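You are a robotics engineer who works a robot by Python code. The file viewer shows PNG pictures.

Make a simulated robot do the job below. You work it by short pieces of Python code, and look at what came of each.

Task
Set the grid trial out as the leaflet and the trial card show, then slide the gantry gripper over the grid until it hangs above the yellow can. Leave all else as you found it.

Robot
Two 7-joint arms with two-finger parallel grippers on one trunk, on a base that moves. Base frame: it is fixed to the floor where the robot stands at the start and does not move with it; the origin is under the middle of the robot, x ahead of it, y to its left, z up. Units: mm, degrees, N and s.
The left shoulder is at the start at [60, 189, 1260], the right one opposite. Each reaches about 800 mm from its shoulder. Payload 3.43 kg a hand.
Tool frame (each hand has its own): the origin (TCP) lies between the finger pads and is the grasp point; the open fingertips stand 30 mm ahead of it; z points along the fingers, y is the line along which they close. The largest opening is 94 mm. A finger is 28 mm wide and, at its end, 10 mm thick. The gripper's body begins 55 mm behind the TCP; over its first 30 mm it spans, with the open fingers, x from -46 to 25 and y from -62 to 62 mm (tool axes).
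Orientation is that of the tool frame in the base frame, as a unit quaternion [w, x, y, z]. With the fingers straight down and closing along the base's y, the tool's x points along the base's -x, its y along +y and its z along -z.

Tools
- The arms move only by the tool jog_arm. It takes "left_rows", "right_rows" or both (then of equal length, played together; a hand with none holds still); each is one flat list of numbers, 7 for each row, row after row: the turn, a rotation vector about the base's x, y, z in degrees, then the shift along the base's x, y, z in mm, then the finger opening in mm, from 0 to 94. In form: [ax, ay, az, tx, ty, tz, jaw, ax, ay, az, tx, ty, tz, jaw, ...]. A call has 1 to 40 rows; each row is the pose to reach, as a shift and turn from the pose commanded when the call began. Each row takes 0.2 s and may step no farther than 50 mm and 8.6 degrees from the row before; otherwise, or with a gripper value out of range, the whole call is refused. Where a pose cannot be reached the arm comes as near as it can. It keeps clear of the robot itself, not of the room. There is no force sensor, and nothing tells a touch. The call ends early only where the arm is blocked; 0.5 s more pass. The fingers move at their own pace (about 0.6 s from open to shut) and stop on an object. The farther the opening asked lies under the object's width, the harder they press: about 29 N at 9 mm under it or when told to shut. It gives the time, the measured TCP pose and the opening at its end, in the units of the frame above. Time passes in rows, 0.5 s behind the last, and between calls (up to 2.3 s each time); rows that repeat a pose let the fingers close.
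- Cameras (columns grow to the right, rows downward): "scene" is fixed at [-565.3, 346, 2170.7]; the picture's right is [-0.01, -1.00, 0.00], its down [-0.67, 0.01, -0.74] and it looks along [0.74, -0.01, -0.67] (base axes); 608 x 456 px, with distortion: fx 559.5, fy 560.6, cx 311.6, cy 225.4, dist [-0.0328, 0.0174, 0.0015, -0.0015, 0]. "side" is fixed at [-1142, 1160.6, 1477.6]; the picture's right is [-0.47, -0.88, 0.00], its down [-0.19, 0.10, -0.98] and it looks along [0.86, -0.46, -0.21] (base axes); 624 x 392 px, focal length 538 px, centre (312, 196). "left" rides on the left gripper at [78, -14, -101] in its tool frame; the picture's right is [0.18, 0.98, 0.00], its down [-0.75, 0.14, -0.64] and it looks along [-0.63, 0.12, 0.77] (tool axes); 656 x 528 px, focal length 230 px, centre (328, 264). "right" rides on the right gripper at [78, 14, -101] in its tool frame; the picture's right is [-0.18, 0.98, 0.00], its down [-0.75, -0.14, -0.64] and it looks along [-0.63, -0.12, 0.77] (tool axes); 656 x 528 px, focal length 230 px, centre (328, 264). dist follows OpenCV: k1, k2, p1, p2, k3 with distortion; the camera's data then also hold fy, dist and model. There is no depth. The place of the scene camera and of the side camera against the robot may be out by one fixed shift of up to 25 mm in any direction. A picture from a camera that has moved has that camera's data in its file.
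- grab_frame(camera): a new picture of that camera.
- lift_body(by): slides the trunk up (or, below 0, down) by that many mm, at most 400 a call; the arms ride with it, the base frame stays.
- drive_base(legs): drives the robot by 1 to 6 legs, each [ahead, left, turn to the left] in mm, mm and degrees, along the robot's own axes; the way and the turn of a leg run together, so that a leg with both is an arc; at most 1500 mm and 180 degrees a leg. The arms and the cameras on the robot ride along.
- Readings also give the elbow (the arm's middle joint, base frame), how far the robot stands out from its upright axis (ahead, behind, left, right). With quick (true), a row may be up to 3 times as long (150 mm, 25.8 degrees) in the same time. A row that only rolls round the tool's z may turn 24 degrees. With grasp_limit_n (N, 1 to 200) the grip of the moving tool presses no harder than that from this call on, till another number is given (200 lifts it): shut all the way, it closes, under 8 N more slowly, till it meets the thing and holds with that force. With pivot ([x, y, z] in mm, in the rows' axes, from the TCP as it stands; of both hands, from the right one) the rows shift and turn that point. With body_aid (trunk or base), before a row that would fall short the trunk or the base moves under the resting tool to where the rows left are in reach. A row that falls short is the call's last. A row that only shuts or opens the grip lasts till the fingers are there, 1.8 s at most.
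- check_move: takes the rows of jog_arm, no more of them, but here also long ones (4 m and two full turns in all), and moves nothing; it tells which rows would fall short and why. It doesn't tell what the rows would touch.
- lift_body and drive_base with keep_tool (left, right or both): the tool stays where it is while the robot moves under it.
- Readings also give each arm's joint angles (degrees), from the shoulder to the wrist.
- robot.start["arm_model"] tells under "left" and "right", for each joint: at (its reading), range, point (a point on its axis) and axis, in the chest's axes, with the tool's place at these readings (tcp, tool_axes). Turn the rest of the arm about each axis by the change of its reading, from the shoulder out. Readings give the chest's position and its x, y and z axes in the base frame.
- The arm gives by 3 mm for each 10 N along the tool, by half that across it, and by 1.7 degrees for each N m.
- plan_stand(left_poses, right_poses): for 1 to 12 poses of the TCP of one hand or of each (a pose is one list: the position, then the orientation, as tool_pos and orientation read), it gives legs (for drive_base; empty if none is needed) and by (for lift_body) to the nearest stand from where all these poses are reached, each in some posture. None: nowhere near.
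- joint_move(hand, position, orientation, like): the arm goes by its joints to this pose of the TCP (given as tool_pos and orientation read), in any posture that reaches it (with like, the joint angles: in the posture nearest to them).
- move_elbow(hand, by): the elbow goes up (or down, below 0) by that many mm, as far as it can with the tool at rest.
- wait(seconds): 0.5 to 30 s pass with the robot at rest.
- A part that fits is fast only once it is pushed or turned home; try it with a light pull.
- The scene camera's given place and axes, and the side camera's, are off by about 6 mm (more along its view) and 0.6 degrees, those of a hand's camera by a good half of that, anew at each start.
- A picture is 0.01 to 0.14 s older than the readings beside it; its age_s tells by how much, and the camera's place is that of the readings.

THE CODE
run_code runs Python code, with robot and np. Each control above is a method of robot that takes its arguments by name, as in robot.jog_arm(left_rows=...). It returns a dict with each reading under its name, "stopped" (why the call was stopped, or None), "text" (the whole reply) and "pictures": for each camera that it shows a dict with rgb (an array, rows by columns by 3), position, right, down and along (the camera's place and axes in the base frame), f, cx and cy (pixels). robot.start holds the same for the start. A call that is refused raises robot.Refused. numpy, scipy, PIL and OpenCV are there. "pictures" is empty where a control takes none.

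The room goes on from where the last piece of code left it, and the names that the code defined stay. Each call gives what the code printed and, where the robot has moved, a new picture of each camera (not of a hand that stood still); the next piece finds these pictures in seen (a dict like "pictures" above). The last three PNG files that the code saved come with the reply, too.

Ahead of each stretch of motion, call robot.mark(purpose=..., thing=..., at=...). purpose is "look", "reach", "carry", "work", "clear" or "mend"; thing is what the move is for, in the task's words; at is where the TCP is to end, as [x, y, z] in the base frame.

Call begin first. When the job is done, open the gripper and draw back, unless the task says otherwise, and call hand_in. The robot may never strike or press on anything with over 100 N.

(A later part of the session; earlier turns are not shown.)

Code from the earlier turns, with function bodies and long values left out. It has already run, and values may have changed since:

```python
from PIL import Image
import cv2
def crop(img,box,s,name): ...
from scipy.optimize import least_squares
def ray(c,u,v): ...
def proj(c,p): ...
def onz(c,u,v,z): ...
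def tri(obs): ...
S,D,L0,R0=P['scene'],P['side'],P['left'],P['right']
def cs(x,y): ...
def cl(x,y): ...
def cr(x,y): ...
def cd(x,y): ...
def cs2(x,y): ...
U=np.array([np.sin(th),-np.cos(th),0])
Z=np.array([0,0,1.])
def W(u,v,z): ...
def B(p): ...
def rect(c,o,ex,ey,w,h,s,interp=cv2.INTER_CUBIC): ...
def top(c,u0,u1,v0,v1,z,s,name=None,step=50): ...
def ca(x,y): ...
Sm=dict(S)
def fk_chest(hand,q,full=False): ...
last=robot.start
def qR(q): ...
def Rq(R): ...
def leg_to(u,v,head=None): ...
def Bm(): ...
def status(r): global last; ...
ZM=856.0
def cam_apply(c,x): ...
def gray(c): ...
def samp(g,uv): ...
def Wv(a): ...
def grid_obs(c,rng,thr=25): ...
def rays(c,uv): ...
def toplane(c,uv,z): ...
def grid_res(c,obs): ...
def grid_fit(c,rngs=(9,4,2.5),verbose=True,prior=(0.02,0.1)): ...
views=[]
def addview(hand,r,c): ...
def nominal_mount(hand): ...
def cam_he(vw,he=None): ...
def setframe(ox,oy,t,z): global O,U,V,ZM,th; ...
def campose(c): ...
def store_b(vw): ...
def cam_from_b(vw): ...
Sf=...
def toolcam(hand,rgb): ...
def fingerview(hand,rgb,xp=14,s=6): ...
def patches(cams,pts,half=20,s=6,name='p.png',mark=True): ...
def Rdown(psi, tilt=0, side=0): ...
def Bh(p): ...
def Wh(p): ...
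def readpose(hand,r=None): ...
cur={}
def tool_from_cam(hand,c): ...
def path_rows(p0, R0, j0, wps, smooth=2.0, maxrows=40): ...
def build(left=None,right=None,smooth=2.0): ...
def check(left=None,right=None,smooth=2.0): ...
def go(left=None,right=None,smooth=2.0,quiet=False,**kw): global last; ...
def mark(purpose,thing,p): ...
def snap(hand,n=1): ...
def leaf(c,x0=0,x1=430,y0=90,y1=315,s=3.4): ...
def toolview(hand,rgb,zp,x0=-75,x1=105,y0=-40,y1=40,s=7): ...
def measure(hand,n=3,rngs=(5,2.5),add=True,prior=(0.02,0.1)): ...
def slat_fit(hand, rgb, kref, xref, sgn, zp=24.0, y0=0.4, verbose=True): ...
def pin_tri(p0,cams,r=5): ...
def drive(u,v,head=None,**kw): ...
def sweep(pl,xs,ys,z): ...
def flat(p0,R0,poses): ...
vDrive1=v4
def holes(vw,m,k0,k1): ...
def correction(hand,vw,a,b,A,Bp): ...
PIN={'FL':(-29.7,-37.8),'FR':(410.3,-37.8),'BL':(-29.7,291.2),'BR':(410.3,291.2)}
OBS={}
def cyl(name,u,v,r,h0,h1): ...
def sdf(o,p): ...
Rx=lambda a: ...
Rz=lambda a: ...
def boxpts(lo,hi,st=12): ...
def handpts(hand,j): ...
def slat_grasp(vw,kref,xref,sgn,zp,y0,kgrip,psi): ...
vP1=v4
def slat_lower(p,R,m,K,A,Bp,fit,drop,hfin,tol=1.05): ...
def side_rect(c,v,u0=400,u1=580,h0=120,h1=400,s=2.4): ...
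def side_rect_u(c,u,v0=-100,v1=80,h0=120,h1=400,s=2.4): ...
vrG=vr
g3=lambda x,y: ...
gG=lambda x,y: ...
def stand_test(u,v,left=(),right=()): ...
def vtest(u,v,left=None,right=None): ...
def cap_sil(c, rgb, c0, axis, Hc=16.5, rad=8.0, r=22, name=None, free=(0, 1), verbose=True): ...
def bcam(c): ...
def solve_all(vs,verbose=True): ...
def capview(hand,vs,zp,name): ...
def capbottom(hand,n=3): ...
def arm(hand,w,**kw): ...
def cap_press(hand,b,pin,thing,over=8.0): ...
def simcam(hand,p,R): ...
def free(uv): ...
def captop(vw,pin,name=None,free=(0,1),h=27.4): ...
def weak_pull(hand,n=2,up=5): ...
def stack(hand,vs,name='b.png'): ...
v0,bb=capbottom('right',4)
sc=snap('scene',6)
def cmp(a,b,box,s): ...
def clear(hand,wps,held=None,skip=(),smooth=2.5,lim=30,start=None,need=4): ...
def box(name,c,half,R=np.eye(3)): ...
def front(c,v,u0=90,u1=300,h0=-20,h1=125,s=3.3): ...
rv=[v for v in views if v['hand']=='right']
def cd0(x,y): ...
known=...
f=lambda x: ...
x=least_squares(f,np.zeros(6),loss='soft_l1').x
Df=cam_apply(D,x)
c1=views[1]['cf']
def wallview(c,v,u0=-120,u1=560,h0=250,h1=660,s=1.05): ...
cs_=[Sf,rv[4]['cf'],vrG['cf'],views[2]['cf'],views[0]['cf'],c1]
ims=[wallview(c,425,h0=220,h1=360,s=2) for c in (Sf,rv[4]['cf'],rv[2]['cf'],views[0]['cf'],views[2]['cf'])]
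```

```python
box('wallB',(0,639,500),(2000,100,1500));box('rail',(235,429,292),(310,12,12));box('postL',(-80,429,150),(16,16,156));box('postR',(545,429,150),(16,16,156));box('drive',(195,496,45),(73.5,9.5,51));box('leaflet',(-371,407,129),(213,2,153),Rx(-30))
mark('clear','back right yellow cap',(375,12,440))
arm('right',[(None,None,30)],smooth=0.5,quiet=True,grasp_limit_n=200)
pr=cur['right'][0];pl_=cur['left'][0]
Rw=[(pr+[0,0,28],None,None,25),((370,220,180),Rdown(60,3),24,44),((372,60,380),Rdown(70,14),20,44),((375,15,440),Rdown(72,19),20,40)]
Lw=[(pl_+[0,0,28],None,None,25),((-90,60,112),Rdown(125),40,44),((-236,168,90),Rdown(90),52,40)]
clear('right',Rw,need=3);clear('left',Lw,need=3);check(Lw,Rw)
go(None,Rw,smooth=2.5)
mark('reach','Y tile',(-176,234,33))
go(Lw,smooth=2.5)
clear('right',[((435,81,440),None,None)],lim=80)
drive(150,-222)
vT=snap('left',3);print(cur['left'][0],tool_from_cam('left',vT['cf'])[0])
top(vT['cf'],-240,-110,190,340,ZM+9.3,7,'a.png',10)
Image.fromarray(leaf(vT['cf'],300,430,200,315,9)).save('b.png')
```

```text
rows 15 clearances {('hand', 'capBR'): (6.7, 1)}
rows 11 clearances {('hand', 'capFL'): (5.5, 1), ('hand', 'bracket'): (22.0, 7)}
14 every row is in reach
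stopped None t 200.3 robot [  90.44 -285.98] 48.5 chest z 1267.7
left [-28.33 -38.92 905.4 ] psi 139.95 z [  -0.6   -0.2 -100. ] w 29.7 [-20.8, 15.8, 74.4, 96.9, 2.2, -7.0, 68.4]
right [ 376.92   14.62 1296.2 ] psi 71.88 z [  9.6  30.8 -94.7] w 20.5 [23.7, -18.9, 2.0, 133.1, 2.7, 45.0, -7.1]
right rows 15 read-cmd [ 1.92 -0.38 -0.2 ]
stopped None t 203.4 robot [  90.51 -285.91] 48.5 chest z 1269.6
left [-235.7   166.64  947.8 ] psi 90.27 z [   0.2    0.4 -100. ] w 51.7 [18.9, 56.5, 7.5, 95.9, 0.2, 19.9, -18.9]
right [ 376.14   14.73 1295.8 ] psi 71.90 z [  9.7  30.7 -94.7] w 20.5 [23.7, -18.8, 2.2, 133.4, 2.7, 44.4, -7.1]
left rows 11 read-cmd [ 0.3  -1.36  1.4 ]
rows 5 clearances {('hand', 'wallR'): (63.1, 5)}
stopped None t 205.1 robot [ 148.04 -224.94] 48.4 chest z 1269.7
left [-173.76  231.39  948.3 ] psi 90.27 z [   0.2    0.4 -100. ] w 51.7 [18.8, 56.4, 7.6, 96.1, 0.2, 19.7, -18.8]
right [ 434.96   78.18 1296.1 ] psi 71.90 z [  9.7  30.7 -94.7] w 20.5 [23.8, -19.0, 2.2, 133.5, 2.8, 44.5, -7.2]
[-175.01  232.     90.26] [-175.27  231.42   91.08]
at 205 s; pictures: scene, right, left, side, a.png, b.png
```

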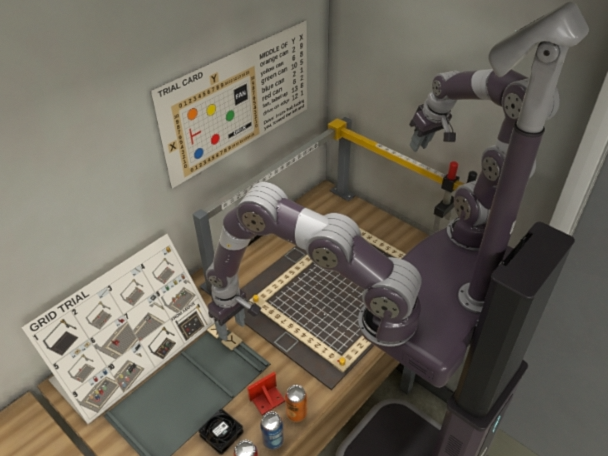

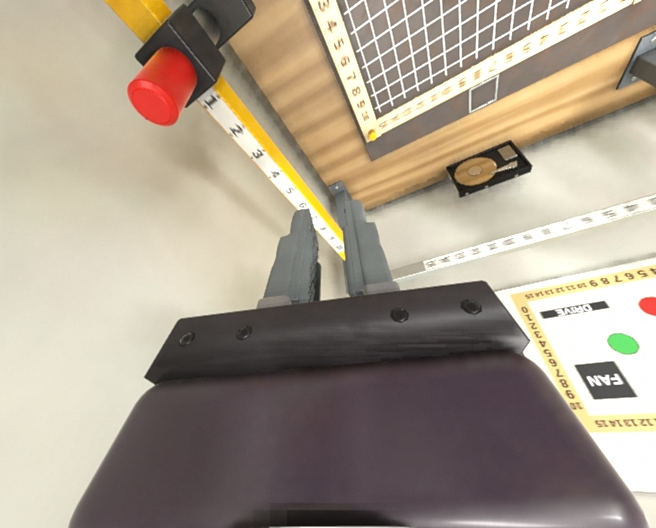

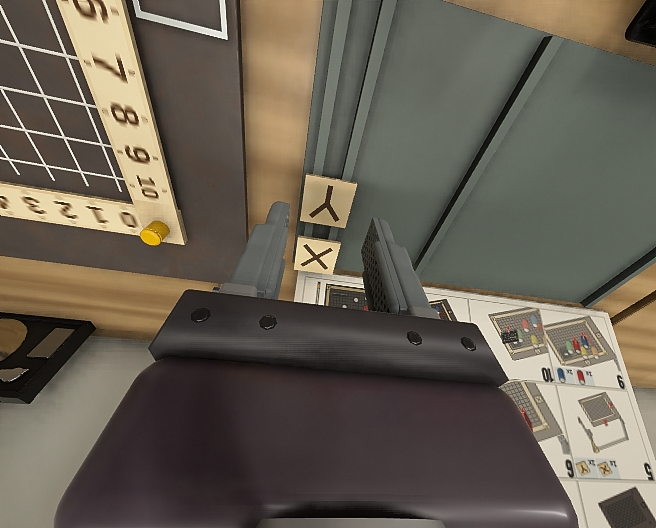

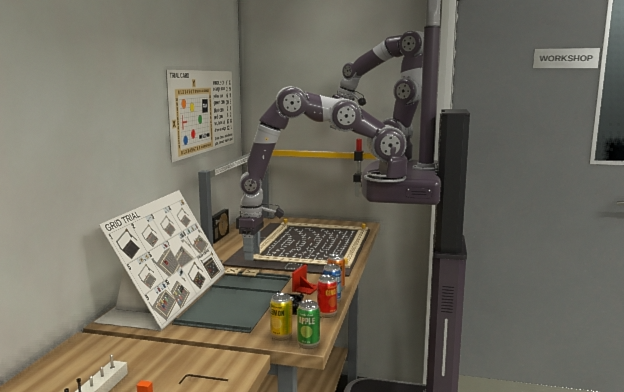

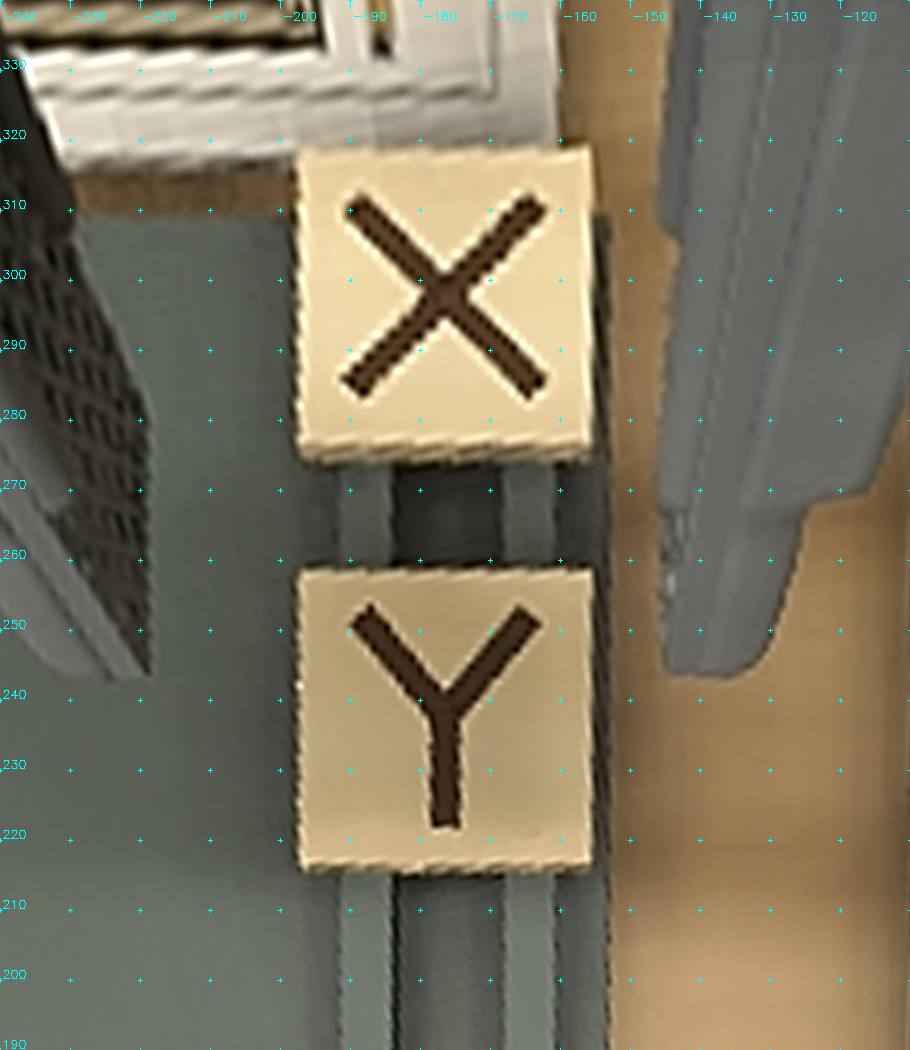

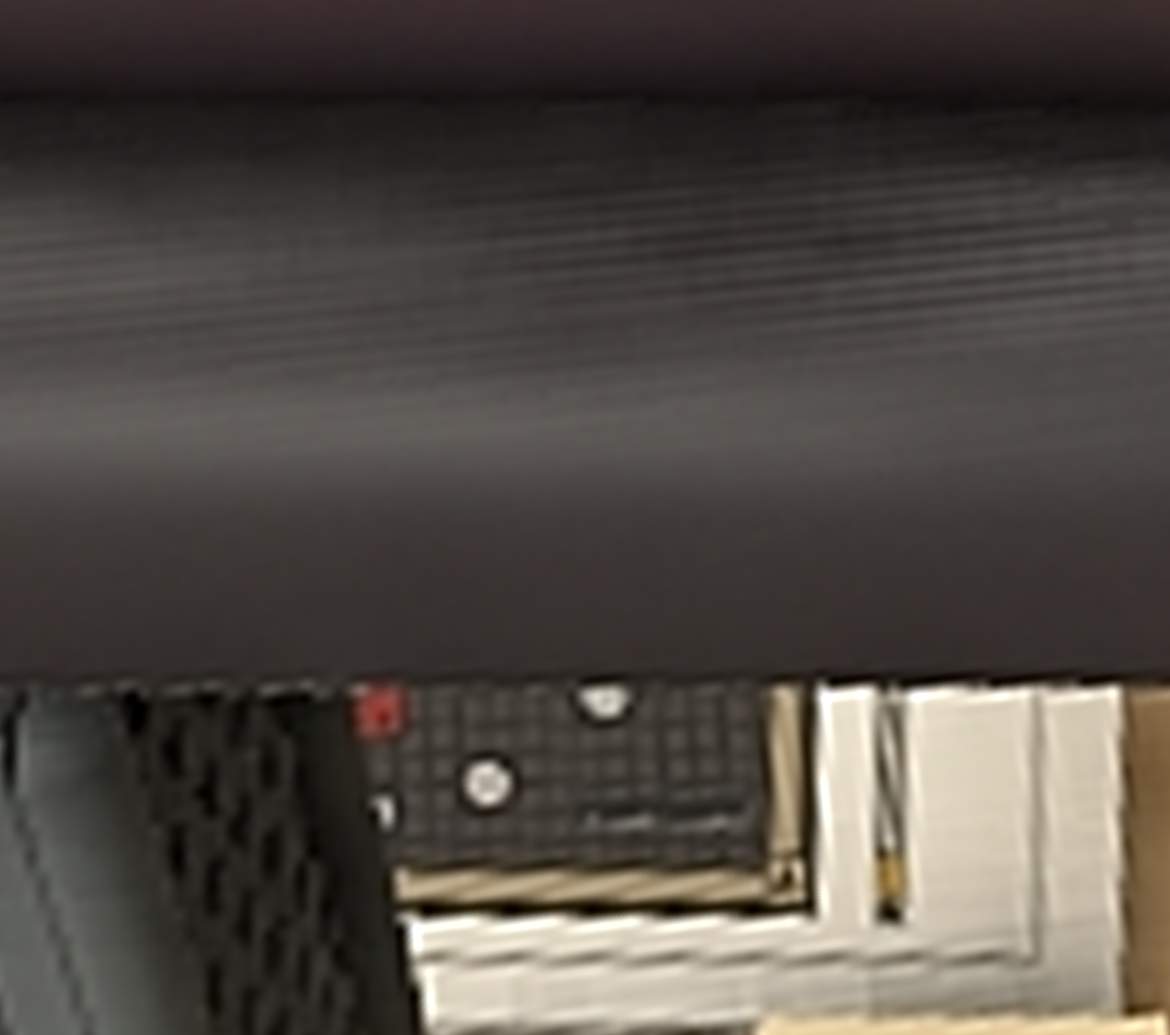

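```python
print({k:(np.round(Bh(v[0]),2) if False else v[0], v[2]) for k,v in cur.items()})
print(list(OBS.keys()))
```

```text
{'left': (array([-175.01,  232.  ,   90.26]), 52), 'right': (array([434.26,  78.37, 440.02]), 20)}
['leaflet', 'postL', 'postR', 'rail', 'garm', 'redknob', 'blackknob', 'ggrip', 'wallB', 'wallR', 'orange', 'blue', 'red', 'yellow', 'green', 'fan', 'bracket', 'drive', 'gfing', 'gcol', 'gcar', 'capBL', 'capBR', 'capFL', 'capFR']
at 205 s; pictures: none, as the robot has not moved
```

```python
v0=snap('left',3)
Image.fromarray(v0['c']['rgb']).resize((1312,1056),Image.LANCZOS).save('a.png')
s=snap('scene',3)
Image.fromarray(s['rgb']).resize((1216,912),Image.LANCZOS).save('b.png')
print({k:v for k,v in OBS.items()})
```

```text
{'leaflet': ('b', array([-371.,  407.,  129.]), array([213.,   2., 153.]), array([[ 1.  , -0.  ,  0.  ],
       [ 0.  ,  0.87,  0.5 ],
       [-0.  , -0.5 ,  0.87]])), 'postL': ('b', array([-80., 429., 150.]), array([ 16.,  16., 156.]), array([[1., 0., 0.],
       [0., 1., 0.],
       [0., 0., 1.]])), 'postR': ('b', array([545., 429., 150.]), array([ 16.,  16., 156.]), array([[1., 0., 0.],
       [0., 1., 0.],
       [0., 0., 1.]])), 'rail': ('b', array([235., 429., 292.]), array([310.,  12.,  12.]), array([[1., 0., 0.],
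       [0., 1., 0.],
       [0., 0., 1.]])), 'garm': ('b', array([501., 182., 294.]), array([ 10., 260.,  11.]), array([[1., 0., 0.],
       [0., 1., 0.],
       [0., 0., 1.]])), 'redknob': ('c', array([501.,   0., 337.]), 11, 27.0), 'blackknob': ('c', array([501., -62., 330.]), 11, 25.0), 'ggrip': ('b', array([501.,   0., 202.]), array([39., 15., 14.]), array([[1., 0., 0.],
       [0., 1., 0.],
       [0., 0., 1.]])), 'wallB': ('b', array([  0., 639., 500.]), array([2000.,  100., 1500.]), array([[1., 0., 0.],
       [0., 1., 0.],
       [0., 0., 1.]])), 'wallR': ('b', array([665.,   0., 500.]), array([ 100., 2000., 1500.]), array([[1., 0., 0.],
       [0., 1., 0.],
       [0., 0., 1.]])), 'orange': ('c', array([-214.5,  -41.5,   45. ]), 26.5, 51.0), 'blue': ('c', array([-304.,  -46.,   45.]), 26.5, 51.0), 'red': ('c', array([-393.5,  -51. ,   45. ]), 26.5, 51.0), 'yellow': ('c', array([-539.5,   31.5,   45. ]), 26.5, 51.0), 'green': ('c', array([-563.5,  -41.5,   45. ]), 26.5, 51.0), 'fan': ('b', array([-372.,   65.,    9.]), array([40., 40., 13.]), array([[1., 0., 0.],
       [0., 1., 0.],
       [0., 0., 1.]])), 'bracket': ('b', array([-225.,   48.,   26.]), array([40., 28., 30.]), array([[ 0.97,  0.22,  0.  ],
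       [-0.22,  0.97, -0.  ],
       [-0.  ,  0.  ,  1.  ]])), 'drive': ('b', array([195., 496.,  45.]), array([73.5,  9.5, 51. ]), array([[1., 0., 0.],
       [0., 1., 0.],
       [0., 0., 1.]])), 'gfing': ('b', array([501.,   0., 159.]), array([38.,  9., 29.]), array([[1., 0., 0.],
       [0., 1., 0.],
       [0., 0., 1.]])), 'gcol': ('c', array([501.,   0., 246.]), 11, 30.0), 'gcar': ('b', array([501.,   0., 292.]), array([17., 17., 19.]), array([[1., 0., 0.],
       [0., 1., 0.],
       [0., 0., 1.]])), 'capBL': ('c', array([-29.7, 291.2,  18.5]), 8, 9.5), 'capBR': ('c', array([410.3, 291.2,  18.5]), 8, 9.5), 'capFL': ('c', array([-29.7, -37.8,  18.5]), 8, 9.5), 'capFR': ('c', array([410.3, -37.8,  18.5]), 8, 9.5)}
at 205 s; pictures: a.png, b.png
```

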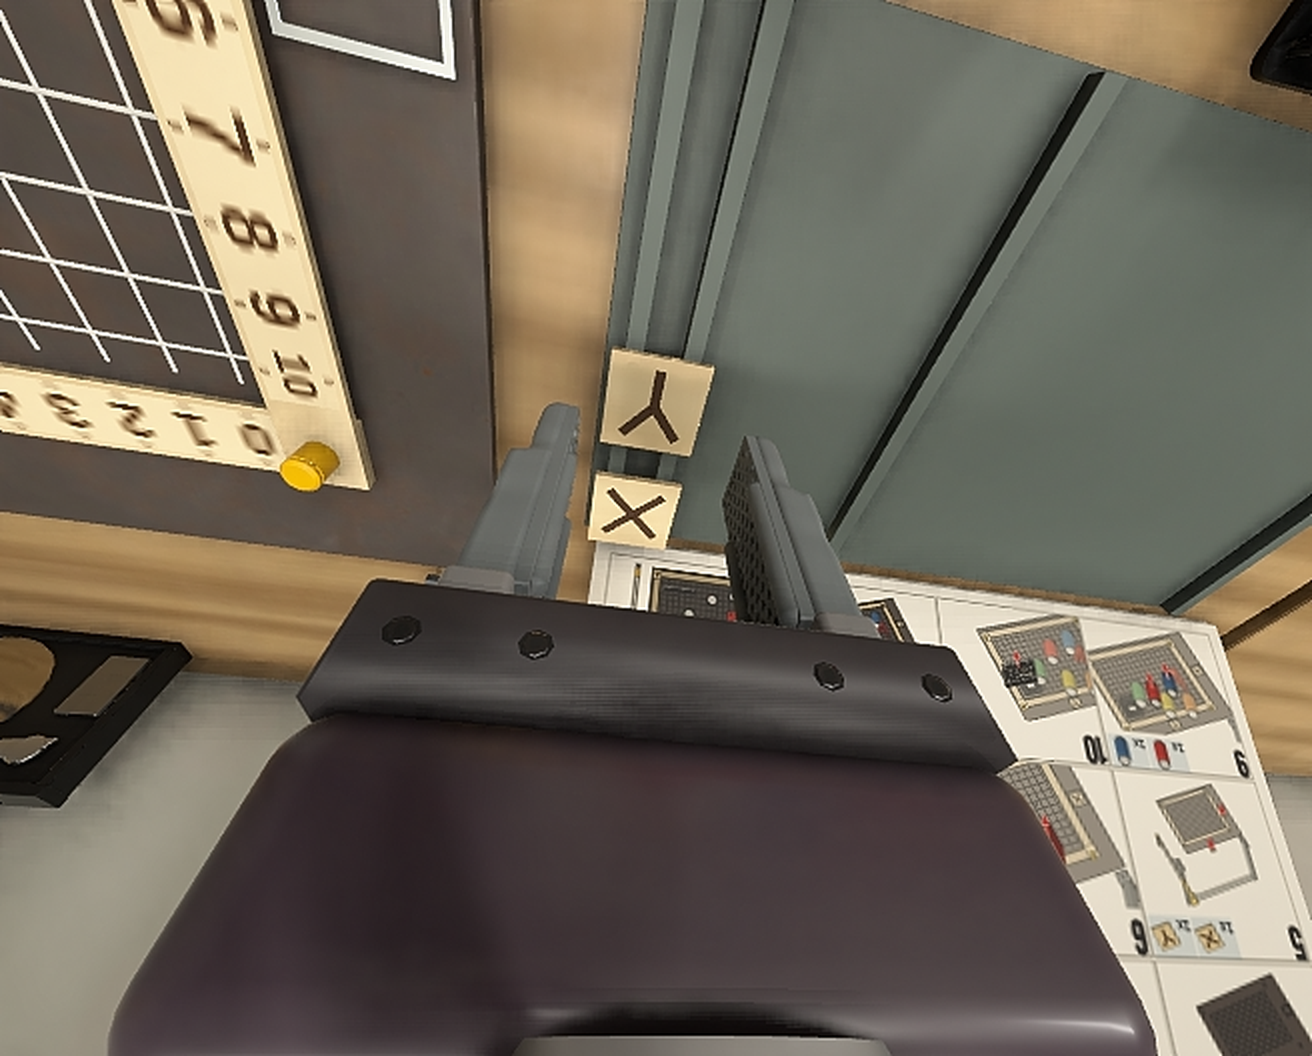

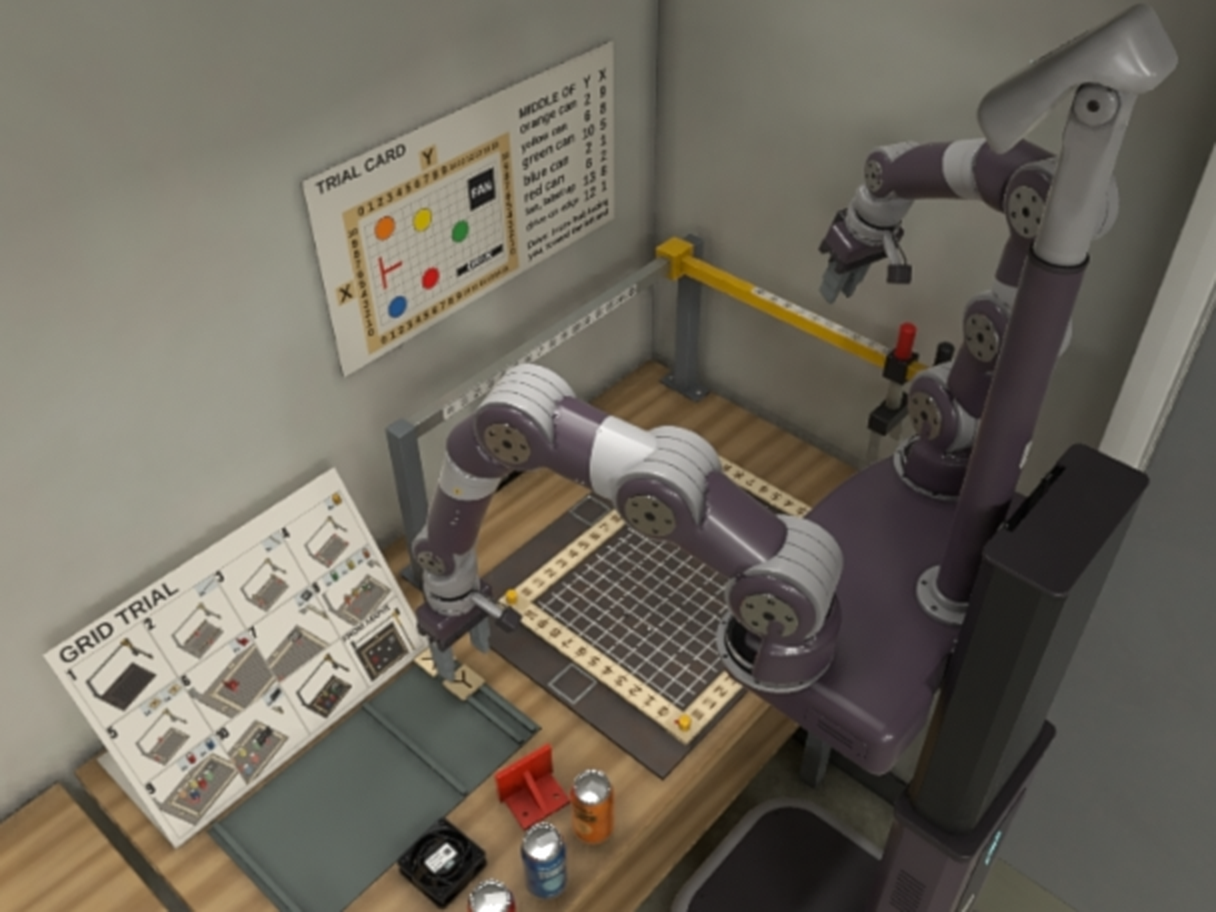

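```python
R90=Rdown(90)
wp=[((-175.6,232,33.6),R90,52,22)]
clear('left',wp)
wp2=wp+[((-175.6,232,75),R90,30,25),((-100,262,85),None,None,44),((150,325,75),None,None,44),((191.2,331.9,50),None,None,30),((191.2,331.9,30),None,None,15)]
clear('left',wp2)
check(wp2)
print(last['left_joints'] if 'left_joints' in last else [k for k in last.keys()])
```

```text
rows 6 clearances {}
rows 18 clearances {('hand', 'capBL'): (23.0, 10)}
17 every row is in reach
['stopped', 'text', 'clock', 'left_tool_pos', 'left_orientation', 'left_width', 'left_joint angles', 'left_elbow', 'right_tool_pos', 'right_orientation', 'right_width', 'right_joint angles', 'right_elbow', 'trunk travel left (down, up)', 'robot x, y, heading', 'stands out', 'chest position', 'chest axes', 'pictures']
at 205 s; pictures: scene, side
```

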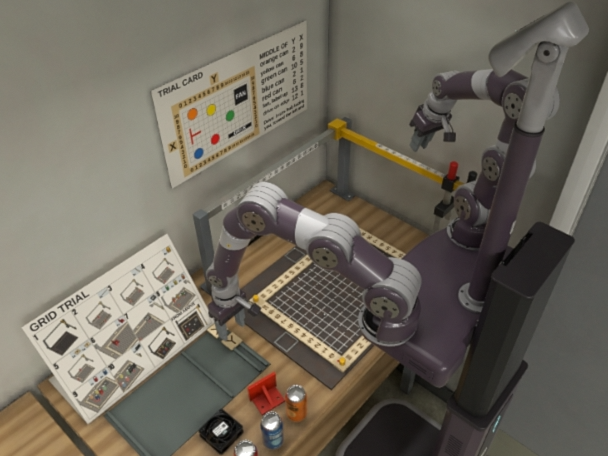

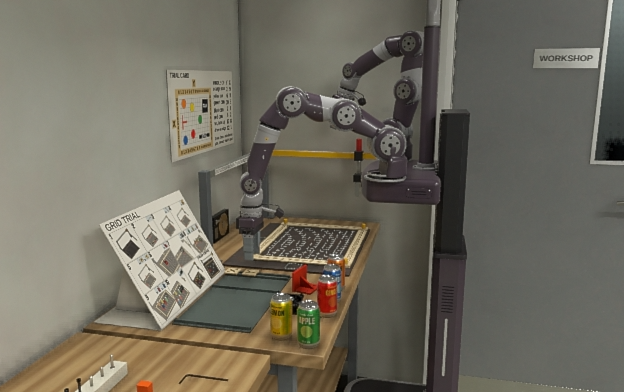

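```python
mark('reach','Y tile',(-175.6,232,33.6))
arm('left',[((-175.6,232,33.6),R90,52,22)],smooth=1.5)
va=snap('left',2)
arm('left',[(None,None,30)],smooth=0.5)
vb=snap('left',2)
print(last['left_width'])
im=np.vstack([toolview('left',va['c']['rgb'],25,-50,50,-40,40,7),toolview('left',vb['c']['rgb'],25,-50,50,-40,40,7)])
Image.fromarray(im).save('a.png')
```

```text
stopped None t 206.8 robot [ 147.89 -225.07] 48.4 chest z 1269.4
left [-175.13  229.91  890.2 ] psi 90.27 z [   0.2    0.4 -100. ] w 51.7 [18.8, 65.1, 9.1, 89.5, 0.2, 16.1, -18.9]
right [ 434.32   78.14 1296.3 ] psi 71.90 z [  9.7  30.7 -94.7] w 20.5 [23.6, -18.8, 2.2, 133.4, 2.7, 44.4, -7.0]
left rows 5 read-cmd [ 0.47 -2.09  0.2 ]
stopped None t 208.0 robot [ 147.89 -225.07] 48.4 chest z 1269.4
left [-175.76  230.02  890.2 ] psi 90.27 z [   0.1    0.2 -100. ] w 40.8 [18.9, 65.2, 9.0, 89.3, 0.2, 16.4, -18.9]
right [ 434.32   78.14 1296.4 ] psi 71.90 z [  9.7  30.7 -94.7] w 20.5 [23.6, -18.8, 2.2, 133.4, 2.7, 44.5, -7.0]
left rows 2 read-cmd [-0.16 -1.98  0.2 ]
40.8
at 208 s; pictures: scene, left, side, a.png
```

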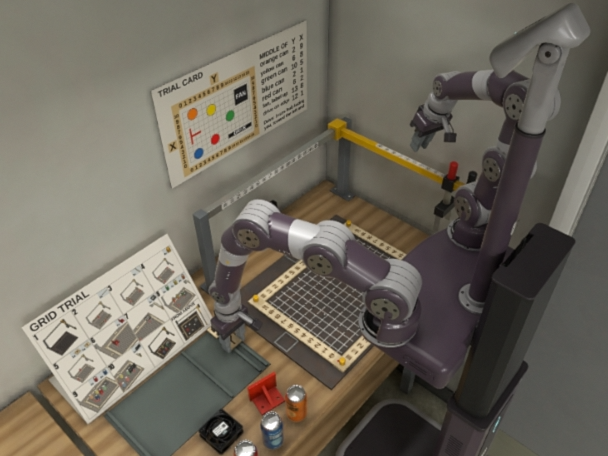

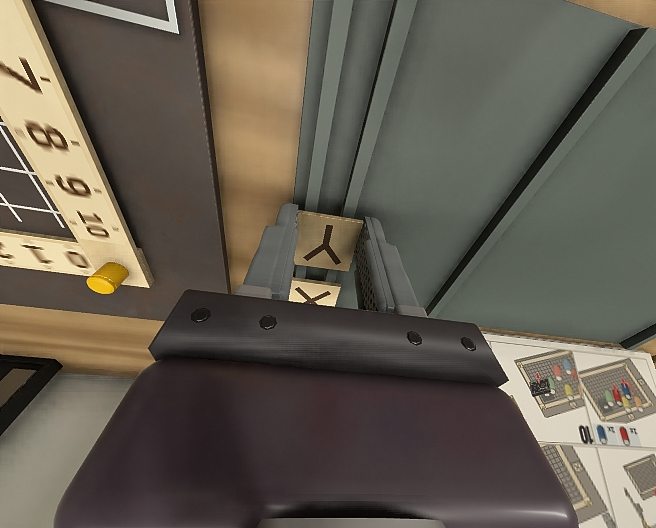

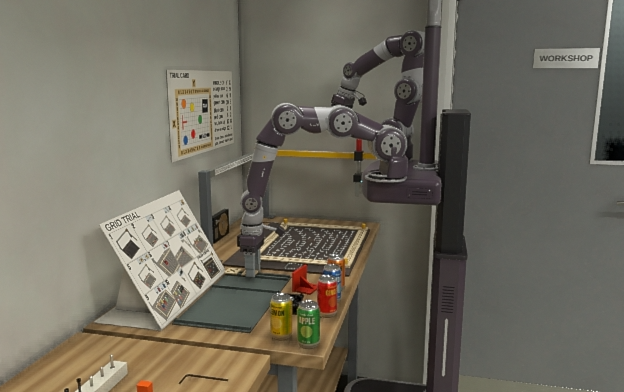

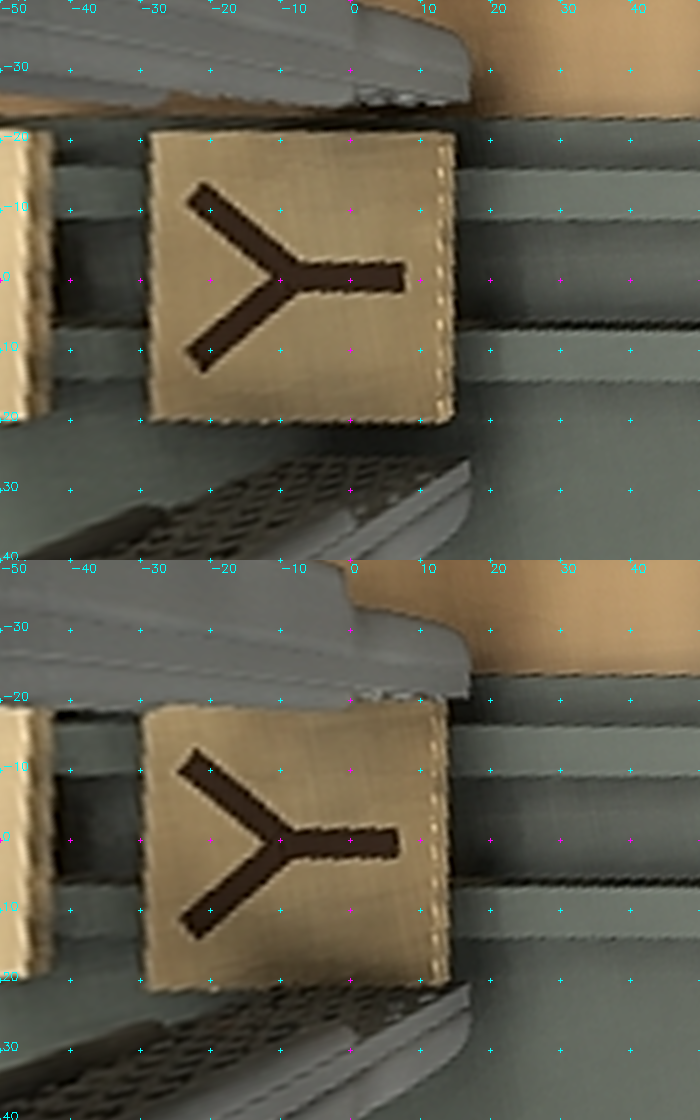

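```python
mark('carry','Y tile',(191.2,329,30.5))
wp=[((-175.6,232,70),R90,30,25),((-100,258,88),None,None,44),((160,321,75),None,None,44),((191.2,329,46),None,None,25)]
arm('left',wp)
vY=measure('left',3)
a=toolview('left',vY['c']['rgb'],25,-50,50,-40,40,7)
b=top(vY['cf'],140,240,280,380,ZM,7,step=10)
Image.fromarray(np.vstack([a,b])).save('a.png')
```

```text
stopped None t 211.6 robot [ 147.89 -225.07] 48.4 chest z 1269.7
left [192.83 328.17 904.2 ] psi 90.37 z [   0.    0. -100.] w 40.8 [-25.3, 86.0, -3.6, 50.2, 0.0, 47.3, 25.5]
right [ 436.76   78.71 1297.  ] psi 71.89 z [  9.6  30.5 -94.7] w 20.5 [23.7, -18.9, 2.2, 133.4, 2.7, 44.5, -7.1]
left rows 14 read-cmd [ 1.63 -0.83  1.8 ]
n 99 mad 0.02 dB [ 0.2  -0.54  0.09] rotB [ 0.11  0.08 -0.08]
vision TCP [191.76 329.21  47.38] vis-cmd [0.56 0.21 1.38] rot vis-cmd [0.2  0.04 0.26] rot vis-read [ 0.2   0.04 -0.11]
at 212 s; pictures: scene, left, side, a.png
```

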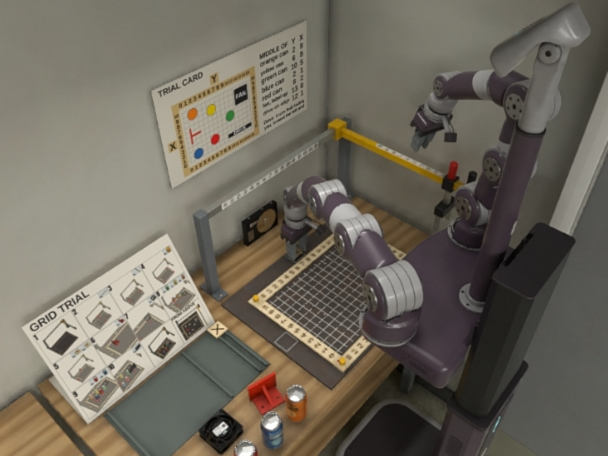

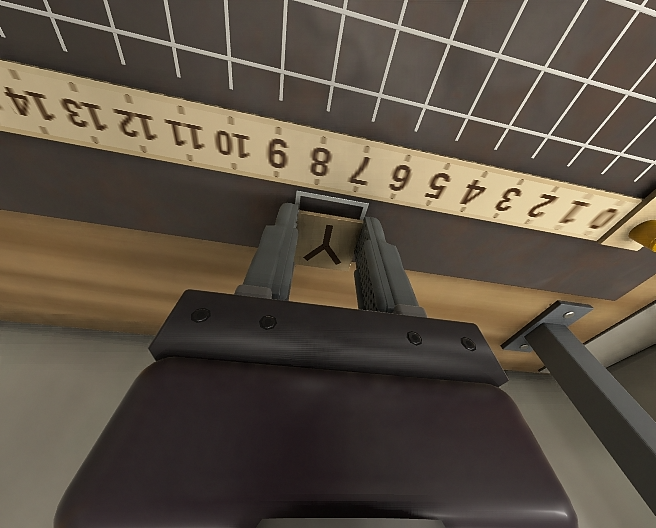

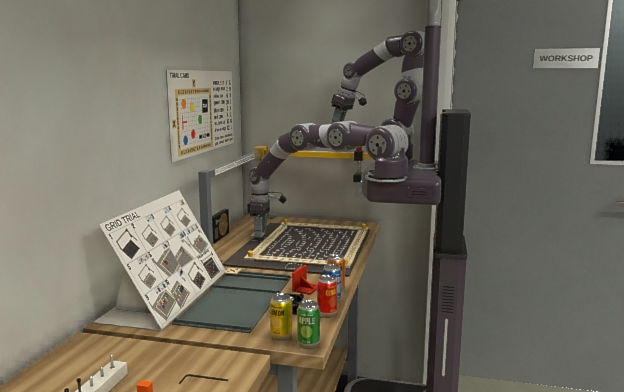

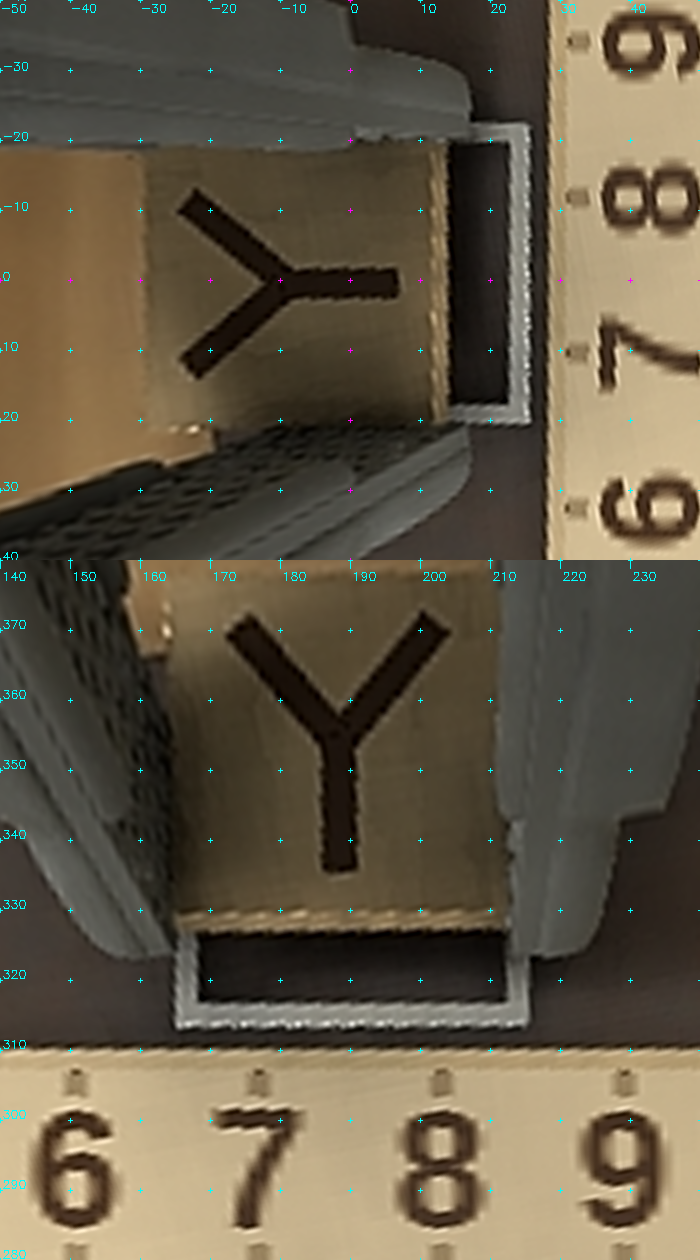

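```python
mark('carry','Y tile',(190.4,329.3,29.2))
arm('left',[((190.3,329.3,36),None,None,10),((190.3,329.3,29.2),None,None,6)],smooth=1.0)
vY2=measure('left',3,add=False)
a=toolview('left',vY2['c']['rgb'],25,-50,50,-40,40,7)
b=top(vY2['cf'],140,240,290,380,ZM+0,7,step=10)
Image.fromarray(np.vstack([a,b])).save('a.png')
s=snap('scene',4);d=snap('side',4)
p=proj(Sf,Wh((-225,48,20)));print(p)
p=np.ravel(p)
crop(s['rgb'],(int(p[0]-35),int(p[1]-35),int(p[0]+35),int(p[1]+35)),10,'b.png')
p=np.ravel(proj(Df,Wh((-225,48,20))))
crop(d['rgb'],(int(p[0]-35),int(p[1]-35),int(p[0]+35),int(p[1]+35)),10,'c.png')
```

```text
stopped None t 212.6 robot [ 147.89 -225.07] 48.4 chest z 1269.0
left [190.9  329.14 889.9 ] psi 90.37 z [   0.1    0.2 -100. ] w 40.8 [-25.1, 89.2, -4.0, 47.0, 0.0, 47.8, 25.3]
right [ 436.56   76.52 1297.5 ] psi 71.77 z [  9.7  30.9 -94.6] w 20.5 [23.7, -18.9, 2.2, 133.4, 2.7, 44.4, -7.1]
left rows 4 read-cmd [ 0.6  -0.16  4.3 ]
n 82 mad 0.02 dB [ 0.3  -0.28 -0.07] rotB [0.09 0.   0.02]
vision TCP [190.48 330.31  33.12] vis-cmd [0.18 1.01 3.92] rot vis-cmd [ 0.14 -0.02  0.24] rot vis-read [ 0.04  0.03 -0.13]
[[268.01 390.76]]
at 213 s; pictures: scene, left, side, a.png, b.png, c.png
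```

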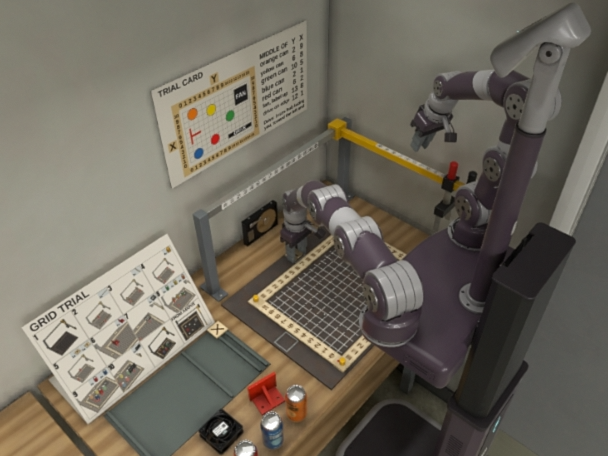

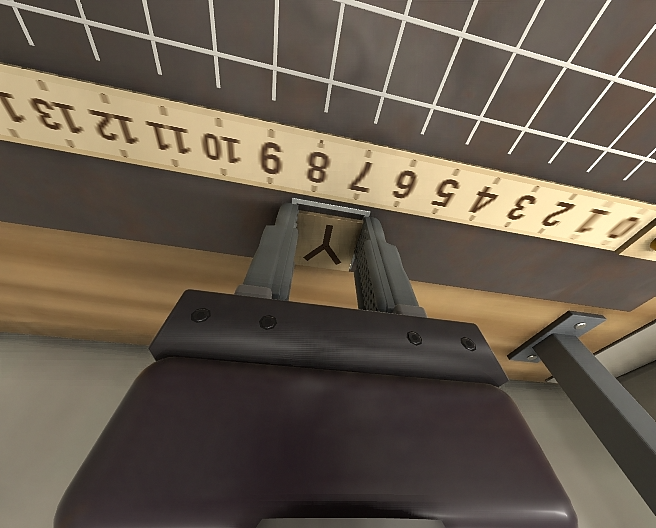

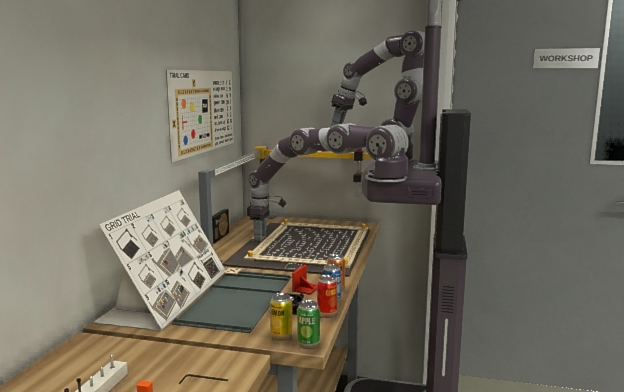

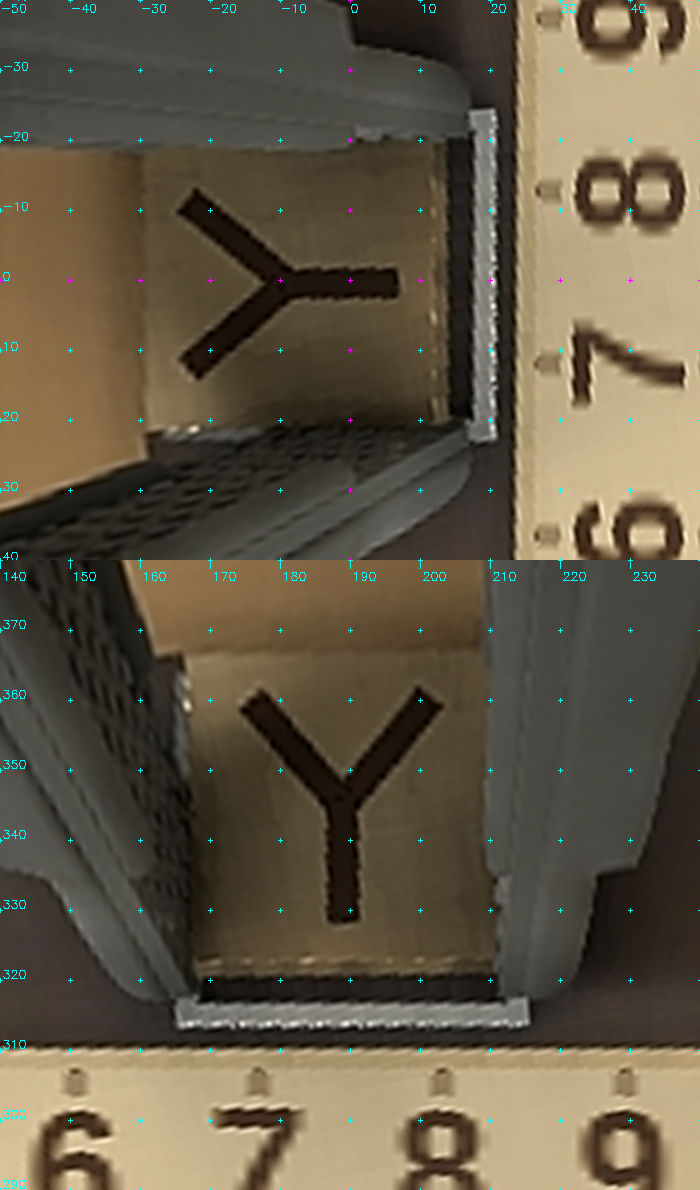

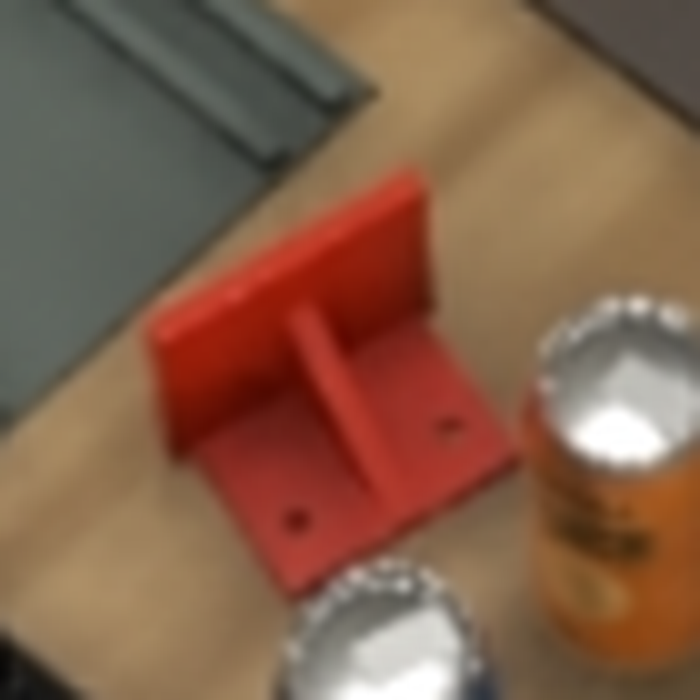

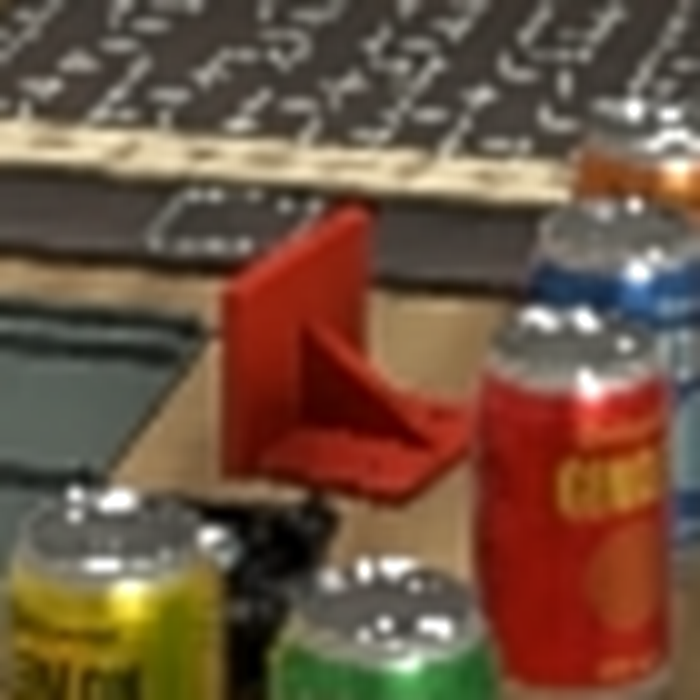

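```python
mark('carry','Y tile',(191.1,326,31.5))
arm('left',[((190.5,328.5,34),None,None,6),((191.1,325.8,34),None,None,5),((191.1,325.8,31.3),None,None,5)],smooth=0.6)
vY3=measure('left',3,add=False)
b=top(vY3['cf'],140,240,290,380,ZM+0,7,step=10)
Image.fromarray(b).save('a.png')
```

```text
stopped None t 213.4 robot [ 147.89 -225.07] 48.4 chest z 1268.8
left [191.51 326.2  891.2 ] psi 90.37 z [   0.1    0.2 -100. ] w 40.8 [-25.3, 87.7, -3.2, 48.9, 0.0, 46.4, 25.5]
right [ 436.72   76.94 1297.4 ] psi 71.90 z [  9.7  30.7 -94.7] w 20.5 [23.7, -18.9, 2.2, 133.4, 2.7, 44.5, -7.1]
left rows 3 read-cmd [0.41 0.4  3.5 ]
n 91 mad 0.02 dB [ 0.12 -0.19  0.45] rotB [0.11 0.03 0.04]
vision TCP [190.95 326.79  33.86] vis-cmd [-0.15  0.99  2.56] rot vis-cmd [0.21 0.04 0.26] rot vis-read [ 0.11  0.09 -0.11]
at 213 s; pictures: scene, left, side, a.png
```

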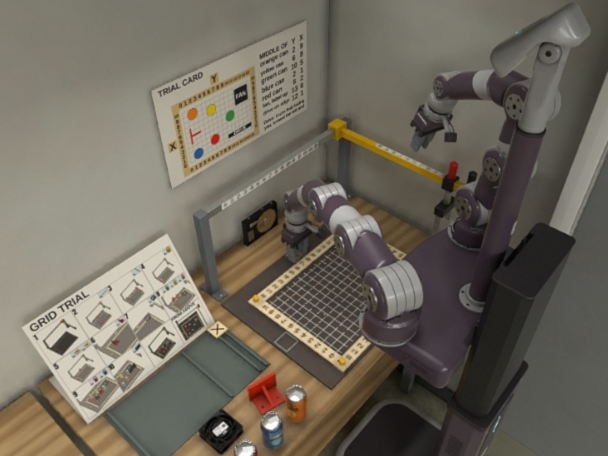

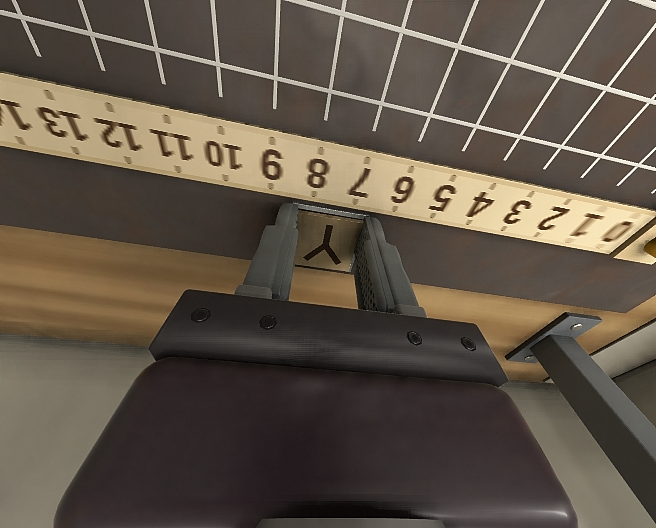

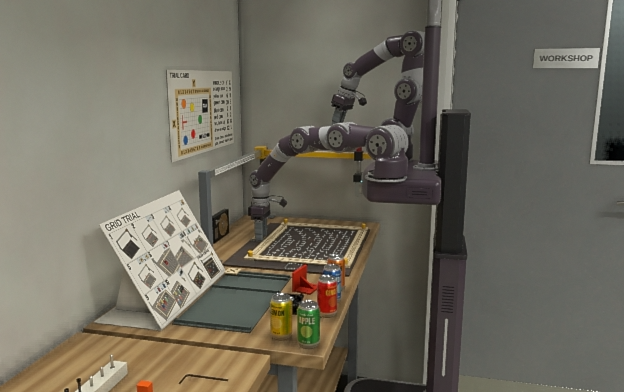

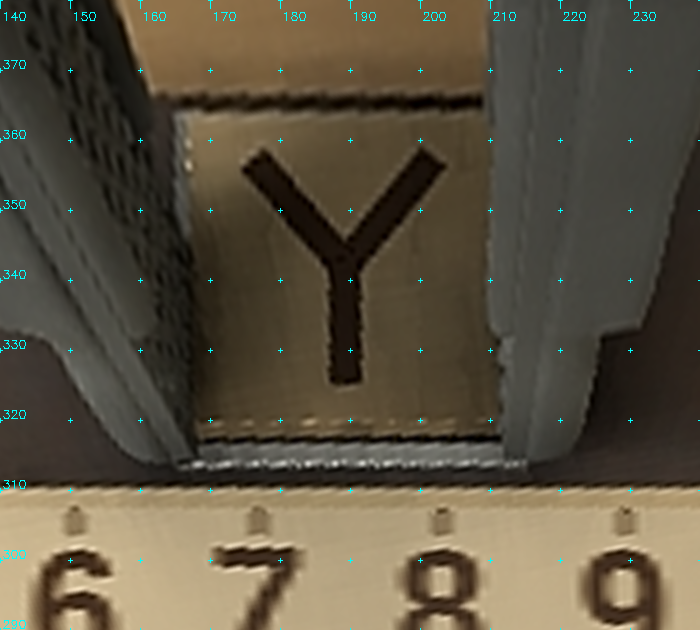

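```python
R180=Rdown(180)
wp=[((191.1,325.8,33),None,52,10),((191.1,324,75),None,52,25),((120,305,100),Rdown(108),50,44),((-130,290,95),Rdown(172),48,44),((-176.5,297,85),R180,48,30),((-176.5,298.5,58),R180,48,20)]
clear('left',wp)
check(wp)
print([ (j['range']) for j in robot.start['arm_model']['left']['joints']] if 'joints' in robot.start['arm_model']['left'] else robot.start['arm_model']['left'])
```

```text
rows 19 clearances {('hand', 'leaflet'): (12.0, 19)}
18 every row is in reach
{'at': [-8.39, 5.9, 12.99, 110.39, 0.0, 50.72, 8.39], 'range': [[-129.0, 129.0], [-18.0, 155.0], [-26.0, 95.0], [2.0, 147.0], [-164.0, 164.0], [-115.0, 55.0], [-172.0, 172.0]], 'point': [[59.1, 188.9, -99.6], [59.0, 188.9, 0.4], [75.0, 186.5, 158.4], [158.2, 174.3, 297.4], [246.2, 161.3, 269.5], [387.2, 140.5, 153.2], [387.3, 140.5, 83.2]], 'axis': [[-0.0008, 0.0001, 1.0], [0.146, 0.9893, 0.0], [0.146, 0.9893, 0.0], [0.146, 0.9893, 0.0], [-0.7663, 0.113, 0.6324], [0.146, 0.9893, 0.0001], [-0.0008, 0.0001, 1.0]], 'slides': [False, False, False, False, False, False, False], 'tcp': [387.4, 140.5, -51.8], 'tool_axes': [[-1.0, 0.0, -0.0008], [0.0, 1.0, -0.0001], [0.0008, -0.0001, -1.0]]}
at 213 s; pictures: scene, side
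```

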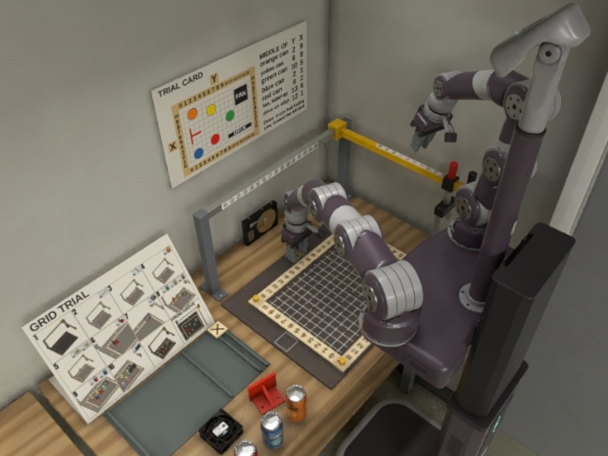

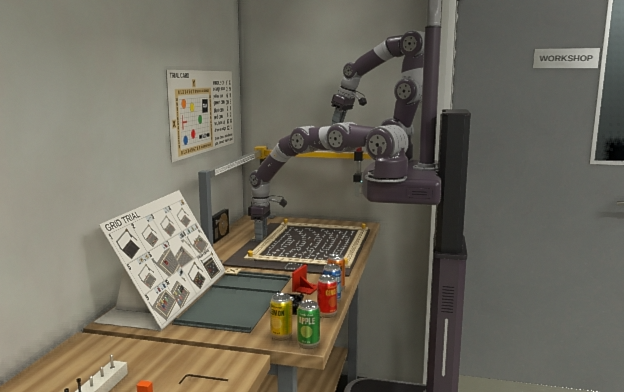

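```python
mark('clear','Y tile',(191.1,324,75))
arm('left',[(None,None,52)],smooth=0.5,quiet=True)
mark('reach','X tile',(-176.5,298.5,58))
wp=[((191.1,324,75),None,52,25),((120,305,100),Rdown(108),50,44),((-130,290,95),Rdown(172),48,44),((-176.5,297,85),R180,48,30),((-176.5,298.5,58),R180,48,20)]
arm('left',wp)
vX=snap('left',4)
print(tool_from_cam('left',vX['cf'])[0])
a=toolview('left',vX['c']['rgb'],50,-50,60,-60,40,8)
Image.fromarray(a).save('a.png')
Image.fromarray(vX['c']['rgb']).crop((200,120,460,340)).resize((1040,880),Image.LANCZOS).save('b.png')
```

```text
stopped None t 218.7 robot [ 147.89 -225.07] 48.4 chest z 1269.1
left [-176.63  297.58  915.  ] psi -179.98 z [  -0.4   -0.1 -100. ] w 48.3 [16.1, 67.8, 8.4, 72.3, -0.5, 31.5, 74.3]
right [ 435.4    78.43 1297.3 ] psi 71.80 z [  9.9  30.6 -94.7] w 20.5 [23.7, -18.9, 2.2, 133.4, 2.7, 44.5, -7.1]
left rows 17 read-cmd [-0.13 -0.92  0.6 ]
[-176.8   296.72   59.02]
at 219 s; pictures: scene, left, side, a.png, b.png
```

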